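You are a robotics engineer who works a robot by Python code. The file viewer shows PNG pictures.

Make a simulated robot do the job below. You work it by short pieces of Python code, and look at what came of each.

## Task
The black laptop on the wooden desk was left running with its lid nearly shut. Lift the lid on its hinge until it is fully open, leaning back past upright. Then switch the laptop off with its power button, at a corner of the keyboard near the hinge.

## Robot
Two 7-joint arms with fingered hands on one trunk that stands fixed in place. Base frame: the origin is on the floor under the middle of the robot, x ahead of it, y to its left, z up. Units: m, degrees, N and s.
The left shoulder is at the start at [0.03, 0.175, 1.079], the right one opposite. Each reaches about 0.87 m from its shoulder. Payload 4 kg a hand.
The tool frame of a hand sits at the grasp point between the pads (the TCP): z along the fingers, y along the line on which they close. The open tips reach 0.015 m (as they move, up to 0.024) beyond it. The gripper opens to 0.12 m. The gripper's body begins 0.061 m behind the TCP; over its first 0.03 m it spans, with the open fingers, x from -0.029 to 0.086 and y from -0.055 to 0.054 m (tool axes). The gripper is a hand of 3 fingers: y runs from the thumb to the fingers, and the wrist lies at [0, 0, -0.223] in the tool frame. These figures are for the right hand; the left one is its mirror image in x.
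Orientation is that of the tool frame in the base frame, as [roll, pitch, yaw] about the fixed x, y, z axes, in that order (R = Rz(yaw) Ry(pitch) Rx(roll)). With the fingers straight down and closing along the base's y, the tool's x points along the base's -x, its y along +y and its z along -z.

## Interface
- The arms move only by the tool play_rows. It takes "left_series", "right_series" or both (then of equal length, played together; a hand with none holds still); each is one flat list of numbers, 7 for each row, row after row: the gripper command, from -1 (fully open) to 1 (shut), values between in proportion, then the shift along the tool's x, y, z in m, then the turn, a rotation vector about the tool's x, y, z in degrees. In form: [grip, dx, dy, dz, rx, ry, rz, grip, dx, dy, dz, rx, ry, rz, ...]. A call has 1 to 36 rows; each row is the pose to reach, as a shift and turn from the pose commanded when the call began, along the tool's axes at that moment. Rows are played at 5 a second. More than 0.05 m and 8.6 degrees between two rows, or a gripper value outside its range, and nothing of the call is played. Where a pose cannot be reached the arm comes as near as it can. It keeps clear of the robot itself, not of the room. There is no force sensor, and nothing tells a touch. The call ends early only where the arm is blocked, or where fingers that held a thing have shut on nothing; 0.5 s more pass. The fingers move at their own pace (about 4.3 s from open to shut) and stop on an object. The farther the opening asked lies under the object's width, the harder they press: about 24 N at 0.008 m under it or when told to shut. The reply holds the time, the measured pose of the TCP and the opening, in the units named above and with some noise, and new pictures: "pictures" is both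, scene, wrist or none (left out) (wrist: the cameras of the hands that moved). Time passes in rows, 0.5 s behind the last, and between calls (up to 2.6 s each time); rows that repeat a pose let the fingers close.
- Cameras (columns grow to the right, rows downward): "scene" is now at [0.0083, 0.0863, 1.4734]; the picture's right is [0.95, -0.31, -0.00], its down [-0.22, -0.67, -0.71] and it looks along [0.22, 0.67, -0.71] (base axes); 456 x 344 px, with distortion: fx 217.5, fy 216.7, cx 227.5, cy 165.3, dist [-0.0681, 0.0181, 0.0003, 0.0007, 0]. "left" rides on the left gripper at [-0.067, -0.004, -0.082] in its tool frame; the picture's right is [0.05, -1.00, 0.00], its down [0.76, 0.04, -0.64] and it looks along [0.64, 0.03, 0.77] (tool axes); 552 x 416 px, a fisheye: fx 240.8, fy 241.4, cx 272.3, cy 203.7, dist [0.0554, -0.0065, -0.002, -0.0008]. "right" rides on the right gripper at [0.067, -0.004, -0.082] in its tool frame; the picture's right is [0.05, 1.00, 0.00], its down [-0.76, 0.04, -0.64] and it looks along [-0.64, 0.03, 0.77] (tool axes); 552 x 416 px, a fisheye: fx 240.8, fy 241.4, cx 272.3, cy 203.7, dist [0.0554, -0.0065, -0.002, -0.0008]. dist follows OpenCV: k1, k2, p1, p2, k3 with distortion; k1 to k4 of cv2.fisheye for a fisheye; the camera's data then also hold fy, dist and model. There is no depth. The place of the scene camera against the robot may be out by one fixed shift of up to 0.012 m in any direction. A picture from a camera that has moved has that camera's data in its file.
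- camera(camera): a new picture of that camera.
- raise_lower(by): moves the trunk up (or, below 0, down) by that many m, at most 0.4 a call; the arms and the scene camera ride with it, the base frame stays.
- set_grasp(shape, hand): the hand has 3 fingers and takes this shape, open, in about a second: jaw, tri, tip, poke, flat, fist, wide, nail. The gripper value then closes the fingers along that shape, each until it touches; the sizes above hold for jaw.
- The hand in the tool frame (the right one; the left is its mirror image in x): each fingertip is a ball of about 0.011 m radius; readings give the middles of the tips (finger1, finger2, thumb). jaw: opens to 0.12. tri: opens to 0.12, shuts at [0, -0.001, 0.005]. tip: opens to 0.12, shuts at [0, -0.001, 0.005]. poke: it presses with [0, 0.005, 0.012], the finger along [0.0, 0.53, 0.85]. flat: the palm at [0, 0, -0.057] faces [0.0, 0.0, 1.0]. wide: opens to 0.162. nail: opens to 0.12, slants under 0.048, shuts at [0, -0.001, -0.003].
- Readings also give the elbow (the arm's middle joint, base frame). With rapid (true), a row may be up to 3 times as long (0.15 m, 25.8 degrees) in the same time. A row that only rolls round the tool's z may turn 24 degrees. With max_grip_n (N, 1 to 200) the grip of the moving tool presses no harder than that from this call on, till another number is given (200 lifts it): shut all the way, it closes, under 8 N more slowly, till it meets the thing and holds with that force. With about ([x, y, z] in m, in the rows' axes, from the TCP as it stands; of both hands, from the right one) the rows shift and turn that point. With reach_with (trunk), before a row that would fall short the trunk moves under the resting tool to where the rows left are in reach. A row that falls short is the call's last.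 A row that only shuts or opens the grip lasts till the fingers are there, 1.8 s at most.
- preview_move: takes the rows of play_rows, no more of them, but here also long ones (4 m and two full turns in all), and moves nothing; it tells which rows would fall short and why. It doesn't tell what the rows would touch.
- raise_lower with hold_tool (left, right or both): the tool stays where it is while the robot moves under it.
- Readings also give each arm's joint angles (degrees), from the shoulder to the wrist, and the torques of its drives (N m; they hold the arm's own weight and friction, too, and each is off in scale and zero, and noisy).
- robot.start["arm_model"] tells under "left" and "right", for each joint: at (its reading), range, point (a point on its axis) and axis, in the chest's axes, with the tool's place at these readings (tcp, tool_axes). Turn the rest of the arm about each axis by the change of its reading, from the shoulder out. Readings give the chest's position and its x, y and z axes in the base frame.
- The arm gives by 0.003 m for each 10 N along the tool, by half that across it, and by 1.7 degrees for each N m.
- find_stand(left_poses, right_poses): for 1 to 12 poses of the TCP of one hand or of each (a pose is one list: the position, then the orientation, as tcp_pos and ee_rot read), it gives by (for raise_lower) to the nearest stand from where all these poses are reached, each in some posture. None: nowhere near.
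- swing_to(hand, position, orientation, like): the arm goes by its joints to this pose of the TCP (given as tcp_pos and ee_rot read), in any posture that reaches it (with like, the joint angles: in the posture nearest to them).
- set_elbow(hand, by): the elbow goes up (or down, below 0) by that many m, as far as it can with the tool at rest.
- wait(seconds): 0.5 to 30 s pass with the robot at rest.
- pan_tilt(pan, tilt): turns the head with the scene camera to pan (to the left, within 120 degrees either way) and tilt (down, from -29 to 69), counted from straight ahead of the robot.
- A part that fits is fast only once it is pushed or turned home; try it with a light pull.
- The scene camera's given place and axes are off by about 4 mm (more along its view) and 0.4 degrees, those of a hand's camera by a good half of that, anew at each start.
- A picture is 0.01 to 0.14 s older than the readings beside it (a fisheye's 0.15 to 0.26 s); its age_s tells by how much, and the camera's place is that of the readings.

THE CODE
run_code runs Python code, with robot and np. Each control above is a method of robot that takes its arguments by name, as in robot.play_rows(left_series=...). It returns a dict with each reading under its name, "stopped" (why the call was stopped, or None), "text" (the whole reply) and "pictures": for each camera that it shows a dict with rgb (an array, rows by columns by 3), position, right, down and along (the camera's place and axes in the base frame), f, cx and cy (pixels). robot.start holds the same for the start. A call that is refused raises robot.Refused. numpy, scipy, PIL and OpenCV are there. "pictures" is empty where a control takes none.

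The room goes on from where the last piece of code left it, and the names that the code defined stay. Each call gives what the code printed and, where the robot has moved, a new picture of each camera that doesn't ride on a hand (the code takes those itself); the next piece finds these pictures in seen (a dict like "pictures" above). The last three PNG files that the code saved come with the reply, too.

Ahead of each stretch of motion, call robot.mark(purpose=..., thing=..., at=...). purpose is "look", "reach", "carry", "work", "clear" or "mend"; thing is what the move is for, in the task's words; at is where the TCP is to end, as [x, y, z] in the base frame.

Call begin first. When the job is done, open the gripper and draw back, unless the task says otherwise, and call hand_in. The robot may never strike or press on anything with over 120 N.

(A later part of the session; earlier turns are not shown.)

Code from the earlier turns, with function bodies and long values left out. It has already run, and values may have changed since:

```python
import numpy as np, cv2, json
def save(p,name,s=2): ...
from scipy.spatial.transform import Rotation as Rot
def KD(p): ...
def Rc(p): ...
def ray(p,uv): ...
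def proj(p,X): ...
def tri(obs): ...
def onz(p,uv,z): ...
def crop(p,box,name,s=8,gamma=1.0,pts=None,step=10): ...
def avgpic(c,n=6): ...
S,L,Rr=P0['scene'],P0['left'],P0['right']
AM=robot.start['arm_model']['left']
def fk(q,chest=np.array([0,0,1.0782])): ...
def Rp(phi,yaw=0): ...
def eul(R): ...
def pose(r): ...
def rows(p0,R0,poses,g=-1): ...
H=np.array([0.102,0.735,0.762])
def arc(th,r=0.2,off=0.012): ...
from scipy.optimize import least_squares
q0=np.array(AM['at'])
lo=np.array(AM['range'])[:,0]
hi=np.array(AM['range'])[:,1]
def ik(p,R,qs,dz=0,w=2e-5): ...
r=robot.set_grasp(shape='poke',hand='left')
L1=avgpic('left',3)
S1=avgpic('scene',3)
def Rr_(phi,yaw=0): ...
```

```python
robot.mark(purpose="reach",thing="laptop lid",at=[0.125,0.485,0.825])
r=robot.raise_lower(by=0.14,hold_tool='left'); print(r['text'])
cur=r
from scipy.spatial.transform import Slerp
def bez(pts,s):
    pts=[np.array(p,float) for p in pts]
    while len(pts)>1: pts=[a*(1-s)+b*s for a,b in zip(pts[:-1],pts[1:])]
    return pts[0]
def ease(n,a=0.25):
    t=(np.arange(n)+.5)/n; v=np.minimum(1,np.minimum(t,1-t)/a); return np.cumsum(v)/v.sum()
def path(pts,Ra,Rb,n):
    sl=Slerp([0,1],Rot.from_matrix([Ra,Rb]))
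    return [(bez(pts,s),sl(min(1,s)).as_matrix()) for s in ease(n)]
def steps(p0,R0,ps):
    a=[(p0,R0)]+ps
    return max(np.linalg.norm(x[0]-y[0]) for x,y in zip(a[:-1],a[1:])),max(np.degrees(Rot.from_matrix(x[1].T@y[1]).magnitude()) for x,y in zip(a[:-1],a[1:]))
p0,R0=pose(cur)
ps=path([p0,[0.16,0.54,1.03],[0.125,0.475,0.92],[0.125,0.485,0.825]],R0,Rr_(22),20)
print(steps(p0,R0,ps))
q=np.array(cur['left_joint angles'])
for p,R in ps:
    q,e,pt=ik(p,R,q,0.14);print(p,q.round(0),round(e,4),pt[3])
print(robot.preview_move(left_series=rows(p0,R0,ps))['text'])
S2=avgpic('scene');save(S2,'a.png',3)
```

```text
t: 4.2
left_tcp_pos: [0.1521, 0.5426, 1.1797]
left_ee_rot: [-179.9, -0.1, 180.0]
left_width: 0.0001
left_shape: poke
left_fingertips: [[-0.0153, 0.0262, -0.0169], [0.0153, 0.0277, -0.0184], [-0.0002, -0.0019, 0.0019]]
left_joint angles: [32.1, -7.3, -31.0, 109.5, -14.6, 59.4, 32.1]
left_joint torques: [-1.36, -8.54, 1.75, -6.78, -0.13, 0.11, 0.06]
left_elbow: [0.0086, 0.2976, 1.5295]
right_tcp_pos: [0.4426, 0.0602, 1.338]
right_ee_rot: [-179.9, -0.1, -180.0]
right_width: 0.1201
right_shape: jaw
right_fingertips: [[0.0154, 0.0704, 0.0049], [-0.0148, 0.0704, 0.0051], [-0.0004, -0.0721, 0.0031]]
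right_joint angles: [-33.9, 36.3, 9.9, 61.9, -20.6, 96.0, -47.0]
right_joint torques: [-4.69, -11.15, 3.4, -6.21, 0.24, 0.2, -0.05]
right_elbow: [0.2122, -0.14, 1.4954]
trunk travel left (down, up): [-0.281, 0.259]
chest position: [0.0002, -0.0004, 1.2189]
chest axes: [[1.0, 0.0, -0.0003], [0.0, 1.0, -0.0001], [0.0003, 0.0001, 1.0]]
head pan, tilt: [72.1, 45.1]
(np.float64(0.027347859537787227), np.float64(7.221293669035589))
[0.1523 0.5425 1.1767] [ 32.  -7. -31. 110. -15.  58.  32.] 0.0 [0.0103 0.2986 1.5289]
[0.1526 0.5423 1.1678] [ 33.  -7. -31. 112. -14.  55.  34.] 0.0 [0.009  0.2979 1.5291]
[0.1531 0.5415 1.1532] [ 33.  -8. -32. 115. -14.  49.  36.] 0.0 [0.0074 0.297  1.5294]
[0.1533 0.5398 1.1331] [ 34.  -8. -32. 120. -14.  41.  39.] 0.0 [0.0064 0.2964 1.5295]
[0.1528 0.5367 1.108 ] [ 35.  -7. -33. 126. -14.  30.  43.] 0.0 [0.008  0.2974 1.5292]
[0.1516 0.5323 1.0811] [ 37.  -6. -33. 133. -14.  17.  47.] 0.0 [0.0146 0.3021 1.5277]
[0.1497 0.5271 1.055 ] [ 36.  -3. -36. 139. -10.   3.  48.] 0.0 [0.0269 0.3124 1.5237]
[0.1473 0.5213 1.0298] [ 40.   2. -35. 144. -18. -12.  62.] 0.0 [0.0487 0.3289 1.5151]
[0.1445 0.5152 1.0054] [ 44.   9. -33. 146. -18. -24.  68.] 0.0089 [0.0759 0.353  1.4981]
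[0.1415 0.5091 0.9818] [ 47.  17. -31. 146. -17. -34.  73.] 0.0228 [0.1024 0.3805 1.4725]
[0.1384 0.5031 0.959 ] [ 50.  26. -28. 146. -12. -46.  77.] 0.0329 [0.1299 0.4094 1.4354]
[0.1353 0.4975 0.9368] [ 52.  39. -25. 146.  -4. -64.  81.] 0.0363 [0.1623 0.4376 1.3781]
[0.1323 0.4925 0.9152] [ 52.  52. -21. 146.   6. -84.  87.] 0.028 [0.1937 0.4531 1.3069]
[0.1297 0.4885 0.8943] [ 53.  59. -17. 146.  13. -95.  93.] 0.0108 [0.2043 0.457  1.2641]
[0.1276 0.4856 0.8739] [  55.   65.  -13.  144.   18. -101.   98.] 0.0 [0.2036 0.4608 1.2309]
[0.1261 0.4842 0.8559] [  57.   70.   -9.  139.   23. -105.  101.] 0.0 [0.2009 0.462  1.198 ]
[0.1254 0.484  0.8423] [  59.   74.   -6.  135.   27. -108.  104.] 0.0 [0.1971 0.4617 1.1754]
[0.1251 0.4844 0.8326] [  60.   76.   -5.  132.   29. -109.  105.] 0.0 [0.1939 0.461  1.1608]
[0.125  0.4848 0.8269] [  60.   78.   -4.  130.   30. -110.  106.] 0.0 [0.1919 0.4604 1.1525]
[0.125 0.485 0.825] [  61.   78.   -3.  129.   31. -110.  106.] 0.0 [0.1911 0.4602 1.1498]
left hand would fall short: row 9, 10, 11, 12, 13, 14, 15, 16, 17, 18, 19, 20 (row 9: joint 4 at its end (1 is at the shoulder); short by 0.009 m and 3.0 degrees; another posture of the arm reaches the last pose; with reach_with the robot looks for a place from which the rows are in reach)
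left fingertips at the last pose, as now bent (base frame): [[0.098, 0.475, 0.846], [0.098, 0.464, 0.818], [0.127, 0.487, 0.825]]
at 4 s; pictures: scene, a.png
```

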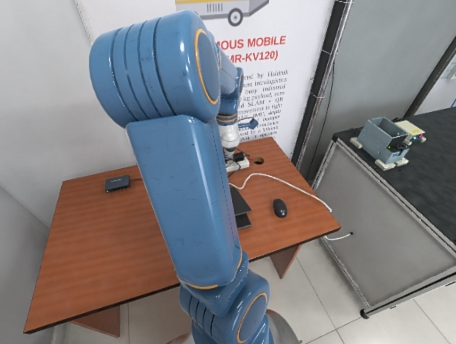

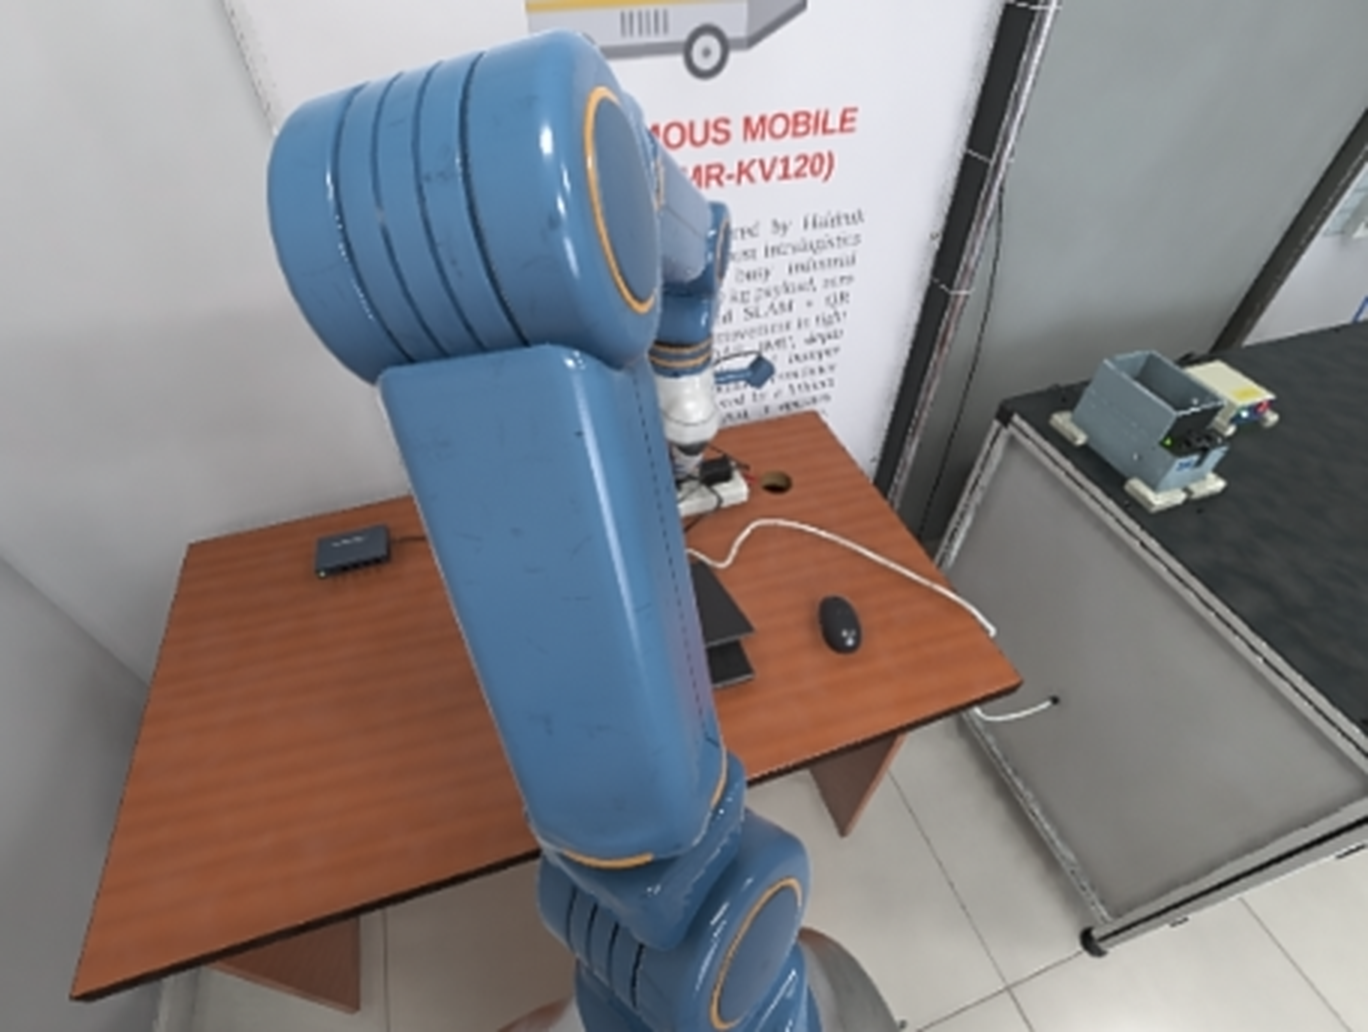

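```python
qa=np.array(cur['left_joint angles'])
goal=np.array([0.125,0.49,0.825])
qb,e,pt=ik(goal,Rr_(22),np.array([47,79,-14,131,40,-102,119.]),0.14)
ps=[]
for s in ease(22):
    p,R,pt=fk(qa+(qb-qa)*s,np.array([0,0,1.2182])); ps.append((p,R)); print(p,R[:,2],pt[5])
print(steps(p0,R0,ps))
print(robot.preview_move(left_series=rows(p0,R0,ps))['text'])
ps2=path([p0,[0.19,0.60,1.05],[0.17,0.54,0.90],goal],R0,Rr_(22),20)
q=qa
for p,R in ps2:
    q,e,pt=ik(p,R,q,0.14);print(p,q.round(0),round(e,4),pt[3])
print(robot.preview_move(left_series=rows(p0,R0,ps2))['text'])
```

```text
[0.1554 0.5434 1.177 ] [ 0.0049  0.0043 -1.    ] [0.1542 0.5424 1.3996]
[0.1647 0.5471 1.1682] [ 0.0183  0.0185 -0.9997] [0.1606 0.5429 1.3908]
[0.1798 0.5527 1.1535] [ 0.0405  0.042  -0.9983] [0.1707 0.5433 1.3757]
[0.1995 0.5598 1.1325] [ 0.0706  0.0745 -0.9947] [0.1837 0.5432 1.3539]
[0.2221 0.5677 1.1051] [ 0.1066  0.1166 -0.9874] [0.1983 0.5417 1.3249]
[0.2453 0.5755 1.0713] [ 0.145   0.1694 -0.9748] [0.213  0.5378 1.2882]
[0.2632 0.5816 1.0375] [ 0.1755  0.2248 -0.9585] [0.2241 0.5315 1.2508]
[0.2754 0.586  1.0042] [ 0.1963  0.2834 -0.9387] [0.2316 0.5229 1.2131]
[0.2817 0.5887 0.972 ] [ 0.2066  0.3452 -0.9155] [0.2357 0.5118 1.1757]
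[0.2822 0.5897 0.9413] [ 0.2058  0.4098 -0.8887] [0.2364 0.4984 1.1391]
[0.2771 0.5888 0.9128] [ 0.1942  0.4762 -0.8576] [0.2339 0.4827 1.1036]
[0.2669 0.5858 0.8871] [ 0.1728  0.5431 -0.8217] [0.2284 0.4648 1.0699]
[0.2522 0.5804 0.8648] [ 0.1437  0.6092 -0.7799] [0.2202 0.4448 1.0383]
[0.2339 0.5727 0.8464] [ 0.1096  0.673  -0.7315] [0.2095 0.4228 1.0092]
[0.2131 0.5624 0.8325] [ 0.074   0.7332 -0.676 ] [0.1967 0.3991 0.9829]
[0.191  0.5495 0.8233] [ 0.0407  0.7887 -0.6134] [0.1819 0.3739 0.9597]
[0.1688 0.5341 0.8188] [ 0.0142  0.8386 -0.5446] [0.1657 0.3474 0.9399]
[0.1516 0.5196 0.8186] [ 0.0003  0.8747 -0.4846] [0.1516 0.3249 0.9264]
[0.1392 0.5072 0.8204] [-0.004   0.8996 -0.4367] [0.1401 0.307  0.9175]
[0.131  0.4979 0.8226] [-0.0032  0.9156 -0.4021] [0.1318 0.294  0.9121]
[0.1265 0.492  0.8244] [-0.001   0.9244 -0.3815] [0.1267 0.2862 0.9092]
[0.125 0.49  0.825] [ 0.      0.9272 -0.3746] [0.125  0.2836 0.9083]
(np.float64(0.04176276659455593), np.float64(7.75985022855505))
every row is in reach
left fingertips at the last pose, as now bent (base frame): [[0.098, 0.48, 0.846], [0.098, 0.469, 0.818], [0.127, 0.492, 0.825]]
[0.1529 0.5437 1.1771] [ 32.  -7. -31. 110. -14.  59.  32.] 0.0 [0.0113 0.2993 1.5287]
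[0.155  0.5469 1.1693] [ 32.  -7. -32. 111. -14.  56.  33.] 0.0 [0.0129 0.3004 1.5283]
[0.1583 0.5517 1.1562] [ 33.  -6. -32. 113. -13.  50.  35.] 0.0 [0.0156 0.3024 1.5276]
[0.1623 0.5571 1.1376] [ 34.  -5. -33. 116. -11.  43.  37.] 0.0 [0.0198 0.3055 1.5265]
[0.1664 0.5621 1.1136] [ 34.  -3. -34. 120.  -9.  33.  39.] 0.0 [0.0265 0.3103 1.5246]
[0.1696 0.5652 1.0868] [ 35.  -1. -35. 125.  -5.  21.  40.] 0.0 [0.0368 0.3177 1.5211]
[0.1715 0.566  1.0601] [ 40.   2. -32. 130.   8.   8.  32.] 0.0 [0.0505 0.3283 1.5153]
[0.1721 0.5647 1.0335] [ 65.   6.  -7. 134. -13.  -5.  58.] 0.0001 [0.0543 0.3472 1.5044]
[0.1714 0.5615 1.0074] [ 64.  11.  -9. 138.  -6. -19.  57.] 0.0 [0.0675 0.3688 1.4887]
[0.1696 0.5566 0.9818] [ 64.  17.  -9. 141.  -3. -34.  60.] 0.0 [0.0821 0.3947 1.4655]
[0.1667 0.5503 0.957 ] [ 65.  25.  -8. 143.  -0. -48.  64.] 0.0 [0.0978 0.4224 1.4334]
[0.1628 0.5428 0.9331] [ 66.  34.  -6. 144.   3. -62.  68.] 0.0 [0.1131 0.4484 1.3926]
[0.1579 0.5343 0.9102] [ 67.  43.  -4. 144.   6. -76.  72.] 0.0 [0.1259 0.4694 1.3454]
[0.152  0.525  0.8885] [ 68.  52.  -2. 142.   9. -87.  77.] 0.0 [0.1345 0.4835 1.2955]
[0.1453 0.5152 0.8683] [ 69.  60.   0. 139.  13. -97.  82.] 0.0 [0.138  0.4905 1.2466]
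[0.1385 0.5062 0.8514] [  71.   67.    2.  136.   16. -105.   86.] 0.0 [0.1368 0.4919 1.2055]
[0.1328 0.4991 0.8393] [  72.   72.    4.  133.   18. -110.   89.] 0.0 [0.1336 0.4904 1.1762]
[0.1285 0.494  0.8312] [  73.   75.    5.  131.   19. -113.   91.] 0.0 [0.1302 0.4883 1.1567]
[0.1259 0.491  0.8265] [  72.   77.    5.  129.   21. -114.   94.] 0.0 [0.1367 0.4842 1.1475]
[0.125 0.49  0.825] [  71.   78.    4.  129.   22. -114.   96.] 0.0 [0.1431 0.4814 1.1454]
every row is in reach
left fingertips at the last pose, as now bent (base frame): [[0.098, 0.48, 0.846], [0.098, 0.469, 0.818], [0.127, 0.492, 0.825]]
at 4 s; pictures: scene
```

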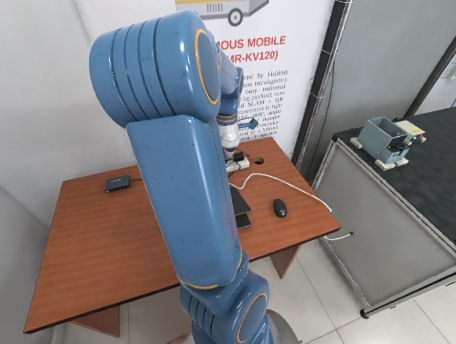

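```python
goal=np.array([0.128,0.485,0.822])
Rg=Rr_(22,8)
ps2=path([p0,[0.24,0.57,1.04],[0.22,0.475,0.88],goal],R0,Rg,22)
q=qa
for p,R in ps2:
    q,e,pt=ik(p,R,q,0.14);print(p,q.round(0),round(e,4),pt[3],round(np.hypot(p[1]-0.5325,p[2]-0.85),3))
print(steps(p0,R0,ps2))
t=robot.preview_move(left_series=rows(p0,R0,ps2))['text'];print(t)
if t.startswith('every row'):
    robot.mark(purpose="reach",thing="laptop lid",at=goal.tolist())
    cur=robot.play_rows(left_series=rows(p0,R0,ps2)); print(cur['text'])
    cmd=(goal,Rg)
    L3=avgpic('left');S3=avgpic('scene');save(L3,'a.png',2);save(S3,'b.png',3)
```

```text
[0.1535 0.543  1.1774] [ 32.  -7. -31. 110. -14.  59.  33.] 0.0 [0.0112 0.2992 1.5287] 0.328
[0.1577 0.5442 1.1705] [ 32.  -7. -31. 111. -14.  56.  34.] 0.0 [0.0128 0.3001 1.5285] 0.321
[0.1644 0.5458 1.1588] [ 32.  -6. -31. 113. -14.  52.  37.] 0.0 [0.0153 0.3015 1.528 ] 0.309
[0.1728 0.5471 1.1425] [ 33.  -5. -31. 116. -14.  45.  41.] 0.0 [0.0192 0.3037 1.5272] 0.293
[0.1823 0.5476 1.1213] [ 33.  -4. -30. 120. -15.  36.  47.] 0.0 [0.0252 0.3071 1.5259] 0.272
[0.1919 0.5463 1.0954] [ 34.  -2. -30. 125. -18.  25.  56.] 0.0 [0.0347 0.3128 1.5235] 0.246
[0.1992 0.5433 1.0695] [ 33.   0. -30. 130. -28.  14.  72.] 0.0 [0.0481 0.3207 1.5192] 0.22
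[0.2044 0.5389 1.0439] [ 34.   4. -30. 134. -91.   6. 142.] 0.0003 [0.0665 0.3312 1.5122] 0.194
[0.2075 0.5334 1.0187] [ 121.   18.   66.  139. -122.   29.  171.] 0.0001 [-0.003   0.392   1.4712] 0.169
[0.2085 0.5271 0.9941] [ 125.   42.   78.  142. -129.   56.  171.] 0.0 [-0.0741  0.4518  1.3755] 0.144
[0.2075 0.5203 0.9702] [ 124.   61.   79.  144. -140.   75.  171.] 0.0 [-0.1067  0.4758  1.2728] 0.121
[0.2045 0.5134 0.9472] [ 123.   76.   76.  145. -152.   88.  171.] 0.0 [-0.1187  0.4735  1.1886] 0.099
[0.1996 0.5065 0.9253] [ 123.   86.   73.  145. -163.   96.  171.] 0.0047 [-0.1225  0.4595  1.1293] 0.08
[0.1929 0.5001 0.9046] [ 123.   91.   74.  143. -163.   99.  171.] 0.028 [-0.1218  0.4503  1.103 ] 0.063
[0.1843 0.4943 0.8852] [ 124.   95.   75.  142. -163.  100.  171.] 0.0511 [-0.1259  0.4386  1.0828] 0.052
[0.1739 0.4896 0.8674] [ 126.   98.   76.  140. -163.  101.  171.] 0.0735 [-0.1344  0.4243  1.0669] 0.046
[0.1617 0.4862 0.8514] [ 128.  102.   77.  139. -163.  101.  171.] 0.0949 [-0.1422  0.4098  1.0529] 0.046
[0.1506 0.4846 0.8396] [ 128.  104.   79.  137. -163.  103.  171.] 0.112 [-0.14    0.4025  1.0409] 0.049
[0.1411 0.4843 0.8313] [ 128.  106.   80.  135. -163.  104.  171.] 0.125 [-0.1381  0.3973  1.0327] 0.052
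[0.134  0.4845 0.826 ] [ 128.  107.   81.  134. -163.  105.  171.] 0.1341 [-0.1368  0.3937  1.0274] 0.054
[0.1295 0.4848 0.823 ] [ 128.  108.   81.  134. -163.  106.  171.] 0.1395 [-0.136   0.3916  1.0244] 0.055
[0.128 0.485 0.822] [ 128.  108.   81.  133. -163.  106.  171.] 0.1413 [-0.1358  0.391   1.0234] 0.055
(np.float64(0.027672703680405898), np.float64(6.901911073356925))
every row is in reach
left fingertips at the last pose, as now bent (base frame): [[0.103, 0.471, 0.843], [0.104, 0.46, 0.815], [0.129, 0.487, 0.822]]
t: 9.8
left_tcp_pos: [0.1287, 0.4839, 0.8229]
left_ee_rot: [-179.7, 67.9, -81.7]
left_width: 0.0001
left_shape: poke
left_fingertips: [[-0.0153, 0.0262, -0.0169], [0.0153, 0.0277, -0.0184], [-0.0002, -0.0019, 0.0019]]
left_joint angles: [19.7, 87.9, -29.8, 126.4, 59.6, -72.8, 134.9]
left_joint torques: [-3.84, -12.22, -2.5, 2.54, 0.65, -0.76, 0.0]
left_elbow: [0.3382, 0.2919, 1.1582]
right_tcp_pos: [0.4427, 0.0603, 1.3385]
right_ee_rot: [-179.9, -0.1, -180.0]
right_width: 0.1201
right_shape: jaw
right_fingertips: [[0.0154, 0.0704, 0.0049], [-0.0148, 0.0704, 0.0051], [-0.0004, -0.0721, 0.0031]]
right_joint angles: [-33.9, 36.3, 9.9, 61.9, -20.6, 96.0, -47.0]
right_joint torques: [-4.52, -11.95, 3.32, -5.96, 0.22, 0.12, 0.0]
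right_elbow: [0.2126, -0.1399, 1.4959]
left joints allow a turn about the tool's z of: [330.0, -70.0]
trunk travel left (down, up): [-0.281, 0.259]
chest position: [0.0003, -0.0004, 1.2194]
chest axes: [[1.0, -0.0001, -0.0004], [0.0001, 1.0, -0.0001], [0.0004, 0.0001, 1.0]]
head pan, tilt: [72.1, 45.1]
at 10 s; pictures: scene, a.png, b.png
```

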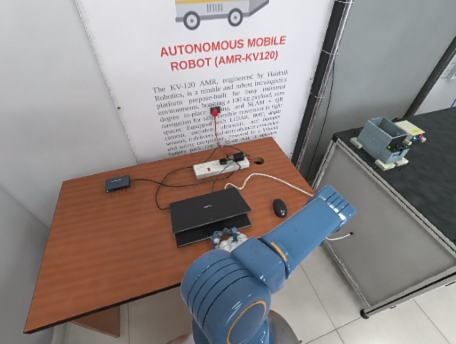

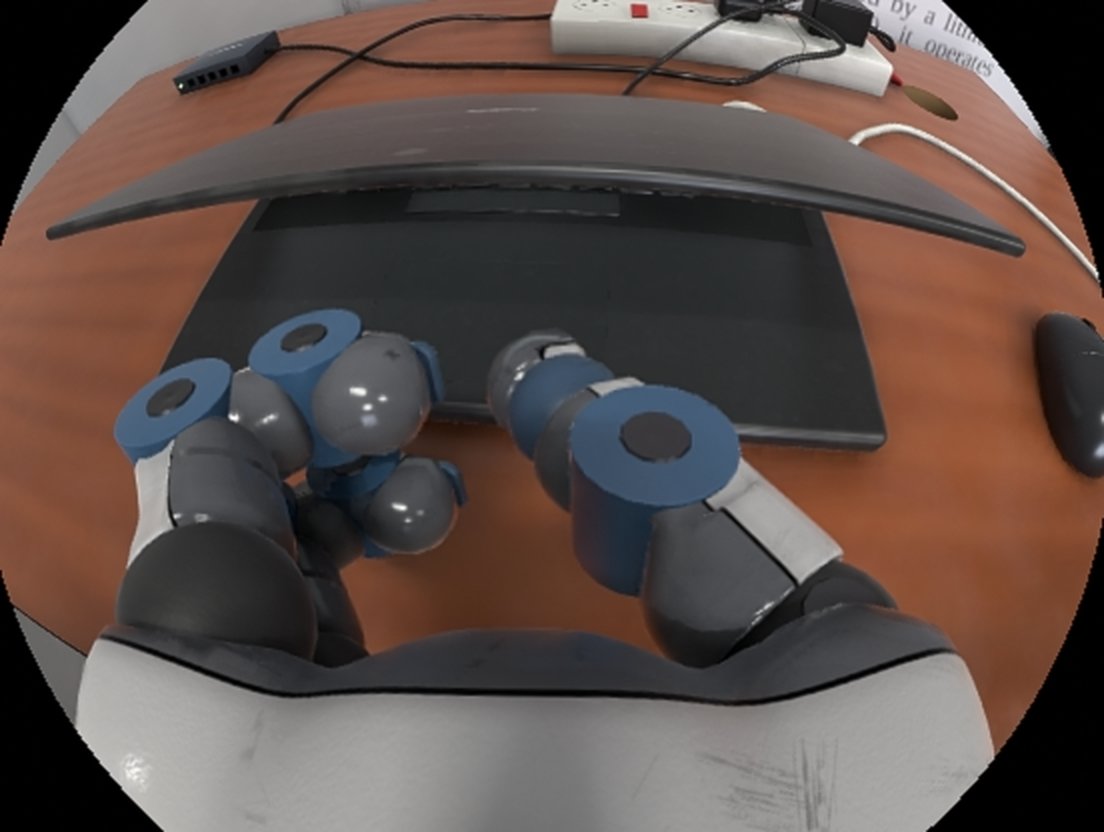

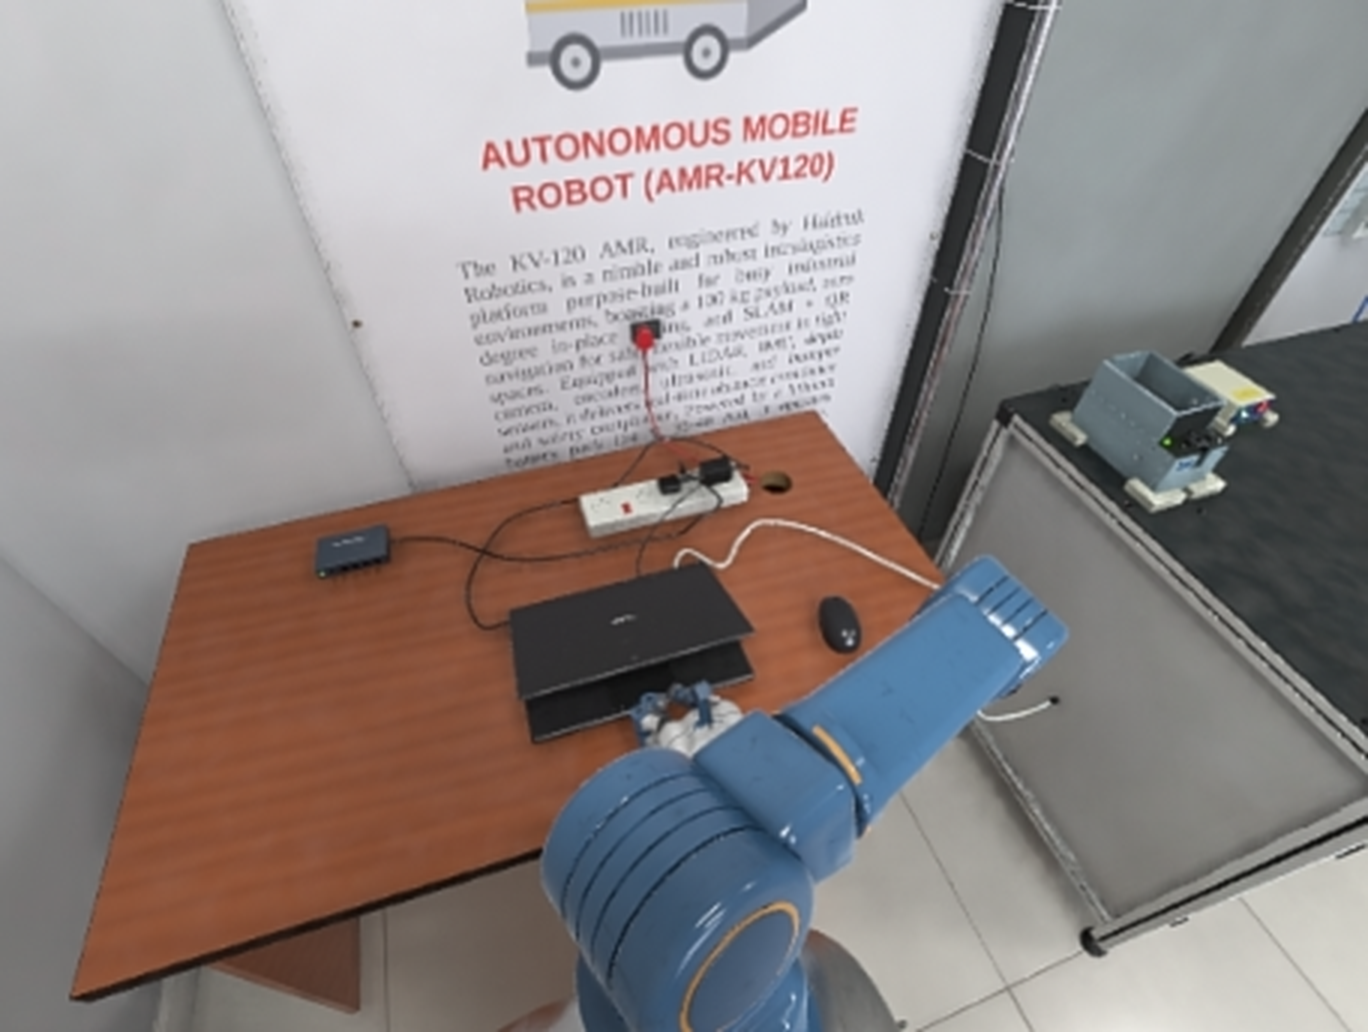

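```python
print('lid FR top',tri([(L3,(1024/2-.25,241/2-.25)),(L,(274.9,2.5))]))
print('lid FL top',tri([(L3,(46/2-.25,231/2-.25)),(L,(282.3,179))]))
print('base FR top',tri([(L3,(886/2-.25,436/2-.25)),(L,(284,6.8))]))
print('lid RR top',tri([(L3,(790/2-.25,116/2-.25)),(L,(166.8,22.3))]))
print('lid RL top',tri([(L3,(330/2-.25,109/2-.25)),(L,(197,164.3))]))
print('scene lid RL',tri([(S3,(510/3-.33,610/3-.33)),(L,(197,164.3))]))
print('scene lid FL',tri([(S3,(517/3-.33,698/3-.33)),(L,(282.3,179))]))
print('scene base FL',tri([(S3,(531/3-.33,741/3-.33)),(L,(288,157))]))
crop(L3,(340,30,530,240),'a.png',5,0.6)
crop(L3,(10,30,230,200),'b.png',5,0.6)
crop(S3,(155,175,265,260),'c.png',10,0.6)
print(L3['position'])
```

```text
lid FR top (array([0.2642, 0.5329, 0.8497]), [0.0009441875352767902, 0.0009441875352768087])
lid FL top (array([-0.0643,  0.5292,  0.8501]), [0.004818248338567736, 0.004818248338567771])
base FR top (array([0.2648, 0.5157, 0.7547]), [0.0018421640372427118, 0.0018421640372427222])
lid RR top (array([0.2625, 0.7387, 0.767 ]), [0.0028793460659986524, 0.0028793460659984694])
lid RL top (array([-0.0598,  0.7382,  0.7668]), [0.0010422828045224567, 0.0010422828045225188])
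scene lid RL (array([-0.0694,  0.7442,  0.7531]), [0.0008393331949763607, 0.0008393331949763169])
scene lid FL (array([-0.0701,  0.5346,  0.8402]), [0.0025199172400725213, 0.0025199172400726085])
scene base FL (array([-0.0701,  0.5177,  0.7469]), [0.0031147638521596102, 0.003114763852159731])
[0.1411 0.434  0.9148]
at 10 s; pictures: a.png, b.png, c.png
```

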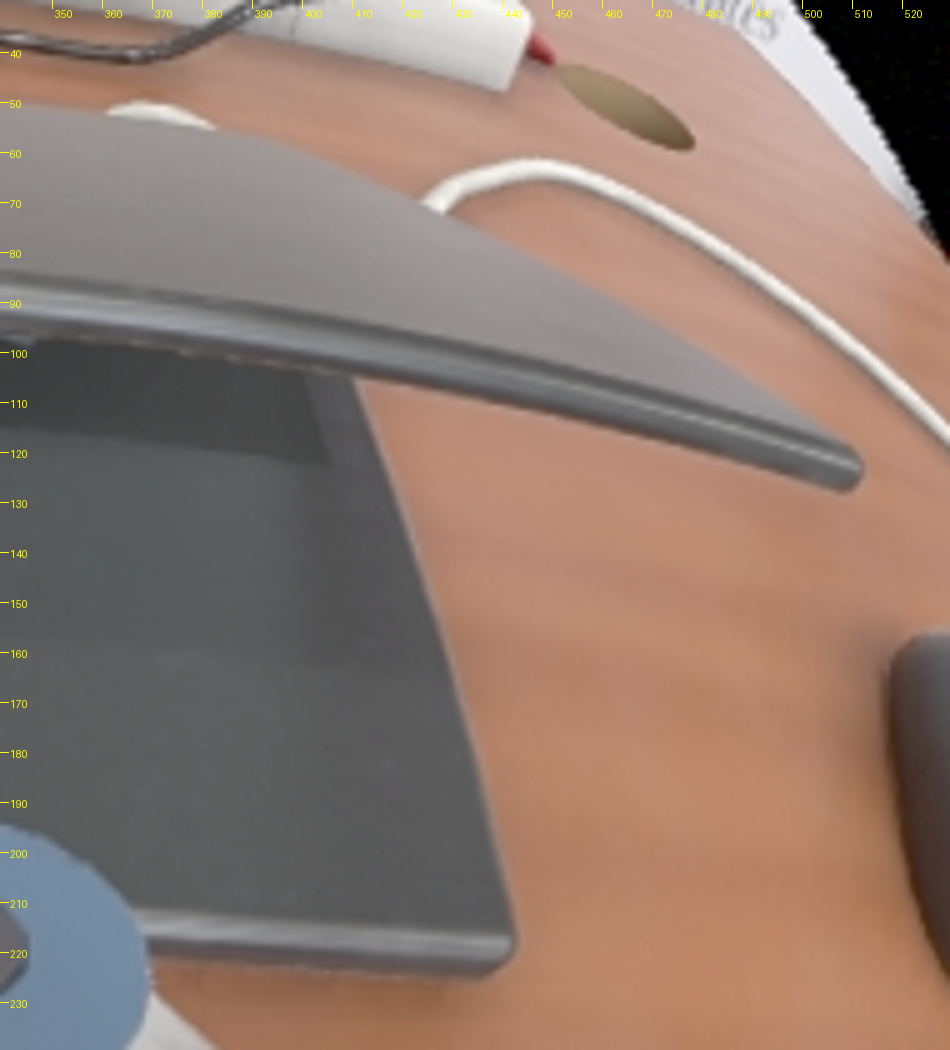

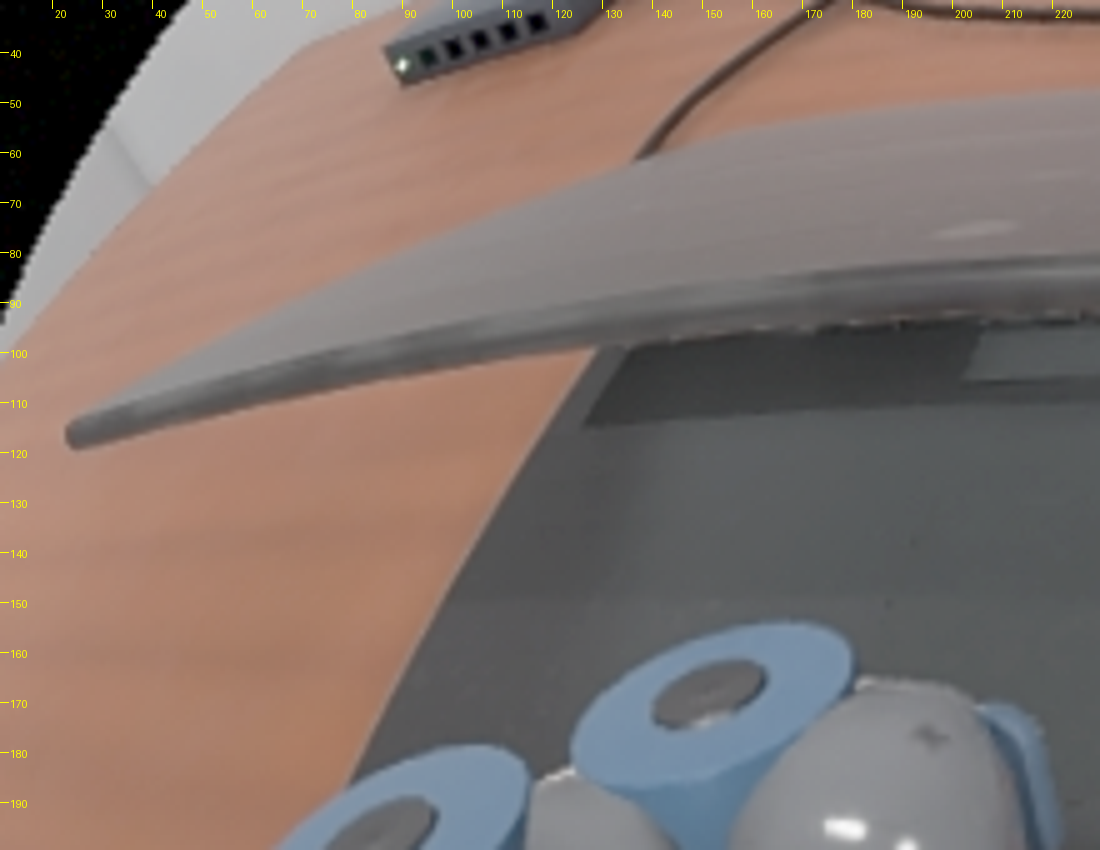

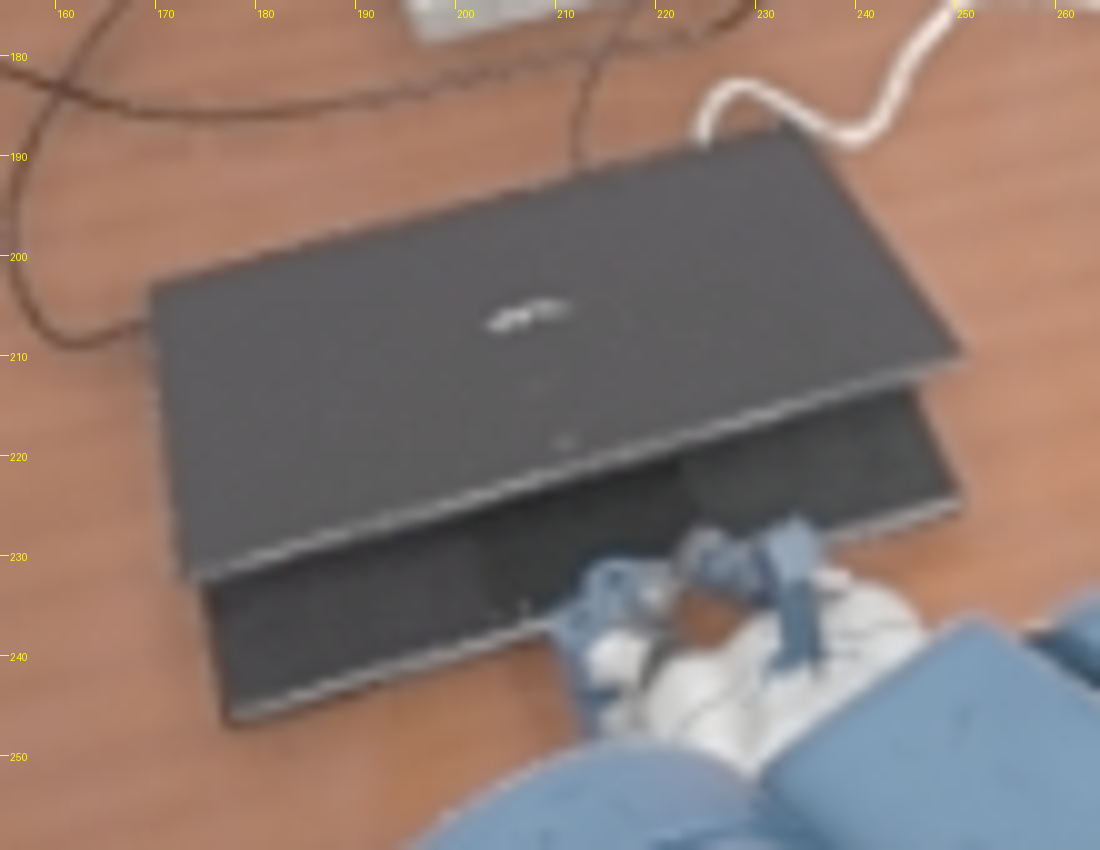

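```python
pm,Rm=pose(cur)
def in_tool(pic,uv,x,pm,Rm):
    o,d=ray(pic,uv);o=Rm.T@(o-pm);d=Rm.T@d;return o+d*(x-o[0])/d[0]
dip=in_tool(L3,(152,168),-0.026,pm,Rm);pip=in_tool(L3,(85,199),-0.026,pm,Rm)
print(dip,pip,in_tool(L3,(168,154),-0.026,pm,Rm))
TH=np.array([-0.0002,-0.0019,0.0019])
def lidpose(th,phi,rr,x,yaw=0,gap=0):
    t=np.radians(th); u=np.array([0,-np.cos(t),np.sin(t)]); n=np.array([0,np.sin(t),np.cos(t)])
    R=Rr_(phi,yaw); m=R.T@n
    sup=max(m@TH+0.011, m@np.array([-0.0153,0.0262,-0.0169])+0.011, m@dip+0.0105*np.hypot(m[1],m[2]), m@pip+0.0105*np.hypot(m[1],m[2]))
    p=H+rr*u-(sup+gap)*n; p[0]=x
    return p,R
def lp(th):
    return lidpose(th,np.interp(th,[22,60,110,140],[20,24,38,48]),np.interp(th,[22,45,80],[0.189,0.189,0.204]),np.interp(th,[22,55,90],[0.128,0.124,0.103]))
pc,Rc_=cmd
pin,Rin=lidpose(22,20,0.189,0.128,gap=0.004)
print(pin)
sl=Slerp([0,1],Rot.from_matrix([Rc_,Rin]))
ps=[(bez([pc,[0.128,0.51,0.803],[0.128,0.545,0.790],pin],s),sl(s).as_matrix()) for s in [0.08,0.24,0.42,0.6,0.8,1.0]]
ps+=[lp(t) for t in [23,26,29.5,33,36,38]]
for p,R in ps: print(p, R.T@(np.array([p[0],0.5305,0.845])-p))
print(steps(pc,Rc_,ps))
full=ps+[lp(t) for t in range(45,141,5)]
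t=robot.preview_move(left_series=rows(pc,Rc_,full))['text'];print(t)
if t.startswith('every row'):
    robot.mark(purpose="work",thing="laptop lid",at=ps[-1][0].tolist())
    cur=robot.play_rows(left_series=rows(pc,Rc_,ps)); print(cur['text'])
    cmd=ps[-1]
    L4=avgpic('left');S4=avgpic('scene');save(L4,'a.png',2);crop(S4,(155,175,265,260),'c.png',10,0.6)
```

```text
[-0.026   0.0405 -0.0114] [-0.026   0.0622 -0.0276] [-0.026   0.0377 -0.0014]
[0.128  0.5485 0.805 ]
[0.128  0.4912 0.8176] [-0.04  -0.005  0.026]
[0.128  0.5042 0.8097] [-0.0425 -0.0028  0.0114]
[0.128  0.5187 0.8029] [-0.0435 -0.001  -0.0043]
[0.128  0.5318 0.799 ] [-0.0425  0.     -0.0176]
[0.128  0.543  0.7992] [-0.0386  0.0003 -0.0277]
[0.128  0.5485 0.805 ] [-0.0314  0.     -0.0306]
[0.1279 0.5509 0.812 ] [-0.024   0.     -0.0305]
[0.1275 0.5538 0.8217] [-0.0137  0.     -0.03  ]
[0.1271 0.5579 0.8328] [-0.0017  0.     -0.03  ]
[0.1267 0.5627 0.8437] [ 0.0105  0.     -0.0305]
[0.1263 0.5674 0.8529] [ 0.0209  0.     -0.0315]
[0.1261 0.5709 0.8589] [ 0.0278  0.     -0.0324]
(np.float64(0.01607217297383344), np.float64(1.6491634151979646))
every row is in reach
left fingertips at the last pose, as now bent (base frame): [[0.076, 0.883, 0.927], [0.075, 0.861, 0.907], [0.104, 0.884, 0.903]]
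t: 12.6
left_tcp_pos: [0.127, 0.5707, 0.8586]
left_ee_rot: [-178.7, 68.5, -88.7]
left_width: 0.0001
left_shape: poke
left_fingertips: [[-0.0151, 0.0282, -0.017], [0.0153, 0.0277, -0.0184], [-0.0002, -0.0019, 0.0019]]
left_joint angles: [23.9, 83.7, -44.2, 127.3, 39.5, -72.3, 139.4]
left_joint torques: [-3.2, -13.52, -5.99, 2.37, 1.68, -1.18, -0.17]
left_elbow: [0.3258, 0.3264, 1.1747]
right_tcp_pos: [0.4429, 0.0605, 1.3384]
right_ee_rot: [-179.9, -0.2, -180.0]
right_width: 0.1201
right_shape: jaw
right_fingertips: [[0.0154, 0.0704, 0.0049], [-0.0148, 0.0704, 0.0051], [-0.0004, -0.0721, 0.0031]]
right_joint angles: [-33.9, 36.3, 9.9, 61.8, -20.6, 96.0, -47.0]
right_joint torques: [-4.24, -12.22, 3.56, -5.71, 0.23, 0.16, 0.01]
right_elbow: [0.2139, -0.1371, 1.4965]
left joints allow a turn about the tool's z of: [350.0, -150.0]
trunk travel left (down, up): [-0.281, 0.259]
chest position: [0.0005, -0.0002, 1.2191]
chest axes: [[1.0, -0.0001, -0.0006], [0.0001, 1.0, -0.0003], [0.0006, 0.0003, 1.0]]
head pan, tilt: [72.1, 45.1]
at 13 s; pictures: scene, a.png, c.png
```

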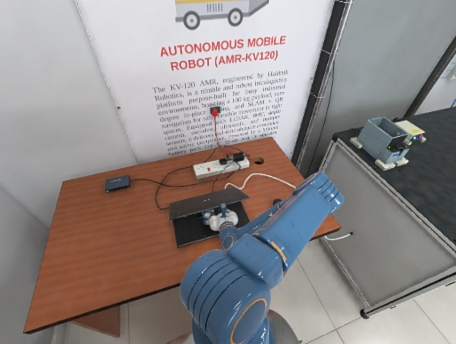

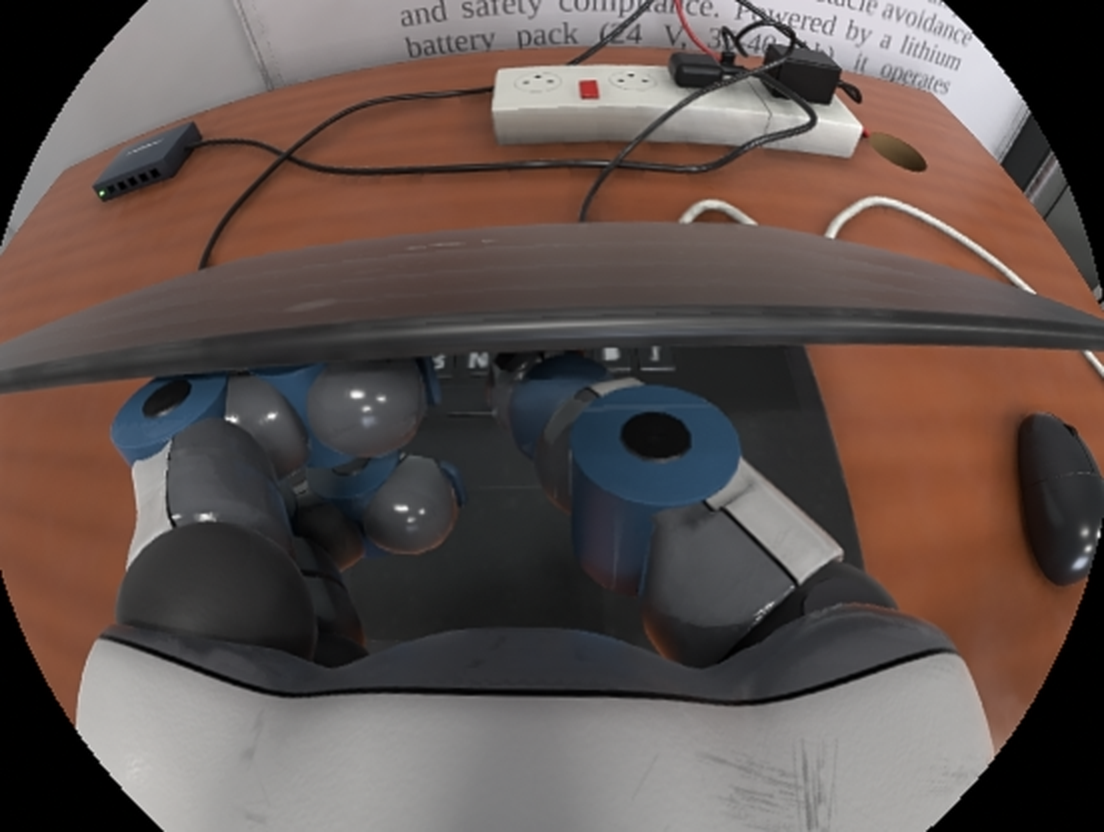

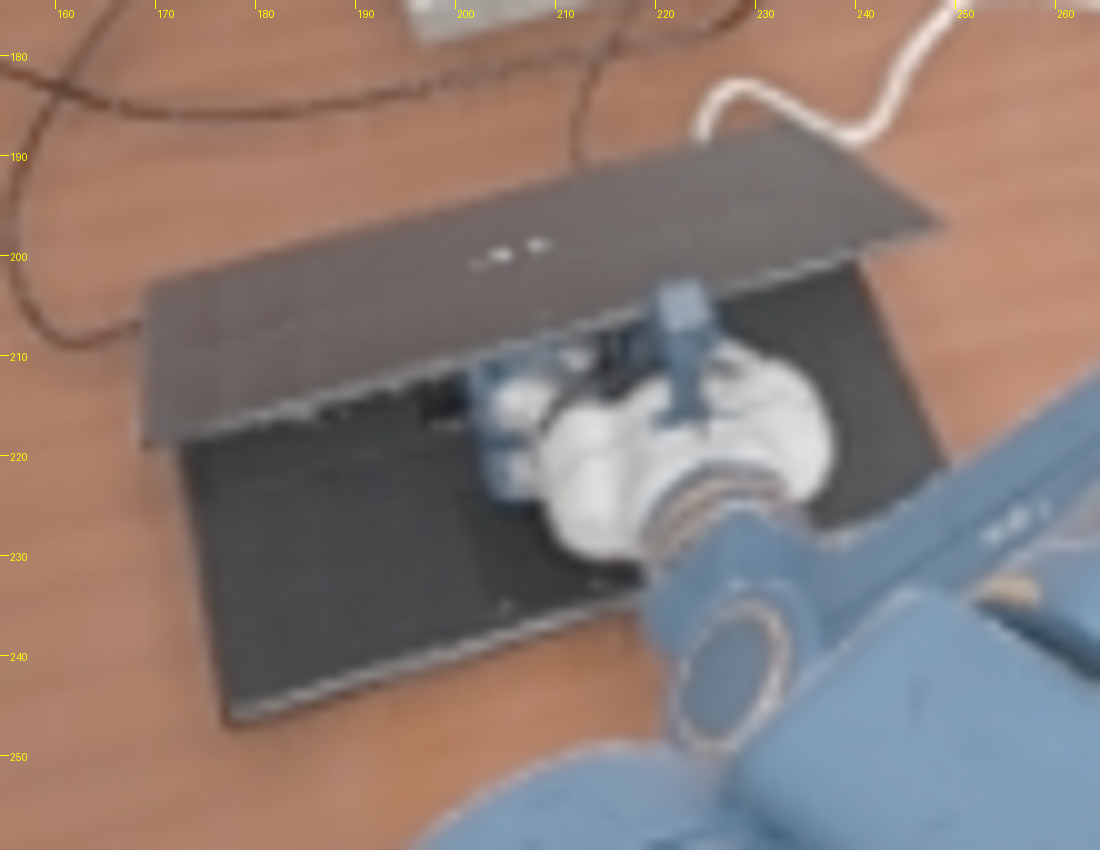

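```python
pc,Rc_=cmd
ps=[lp(38+(108-38)*s) for s in ease(17,0.15)]
print(steps(pc,Rc_,ps))
robot.mark(purpose="work",thing="laptop lid",at=ps[-1][0].tolist())
cur=robot.play_rows(left_series=rows(pc,Rc_,ps)); print(cur['text'])
cmd=ps[-1];print(cmd[0],eul(cmd[1]))
L5=avgpic('left');S5=avgpic('scene');save(L5,'a.png',2);crop(S5,(140,140,270,260),'c.png',9,0.6)
```

```text
(np.float64(0.018811812559124997), np.float64(1.3489878542510205))
t: 16.5
left_tcp_pos: [0.104, 0.7852, 0.961]
left_ee_rot: [-179.8, 52.8, -90.0]
left_width: 0.0001
left_shape: poke
left_fingertips: [[-0.0148, 0.0282, -0.0179], [0.0153, 0.0277, -0.0184], [-0.0002, -0.0019, 0.0019]]
left_joint angles: [41.2, 53.4, -57.5, 102.5, -13.9, -32.9, 144.3]
left_joint torques: [-2.74, -15.96, -5.24, -3.62, 0.49, -0.63, -0.03]
left_elbow: [0.2216, 0.4313, 1.3168]
right_tcp_pos: [0.4426, 0.0601, 1.3385]
right_ee_rot: [-179.9, -0.1, -180.0]
right_width: 0.1201
right_shape: jaw
right_fingertips: [[0.0154, 0.0704, 0.0049], [-0.0148, 0.0704, 0.0051], [-0.0004, -0.0721, 0.0031]]
right_joint angles: [-33.9, 36.3, 9.9, 62.0, -20.6, 95.9, -47.0]
right_joint torques: [-4.86, -11.91, 3.11, -5.89, 0.22, 0.09, 0.04]
right_elbow: [0.2164, -0.1367, 1.4983]
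left joints allow a turn about the tool's z of: [360.0, -210.0]
trunk travel left (down, up): [-0.281, 0.259]
chest position: [-0.0002, 0.0002, 1.2206]
chest axes: [[1.0, 0.0, -0.0003], [0.0, 1.0, 0.0], [0.0003, 0.0, 1.0]]
head pan, tilt: [72.1, 45.1]
[0.103  0.7858 0.96  ] [180.    52.56 -90.  ]
at 16 s; pictures: scene, a.png, c.png
```

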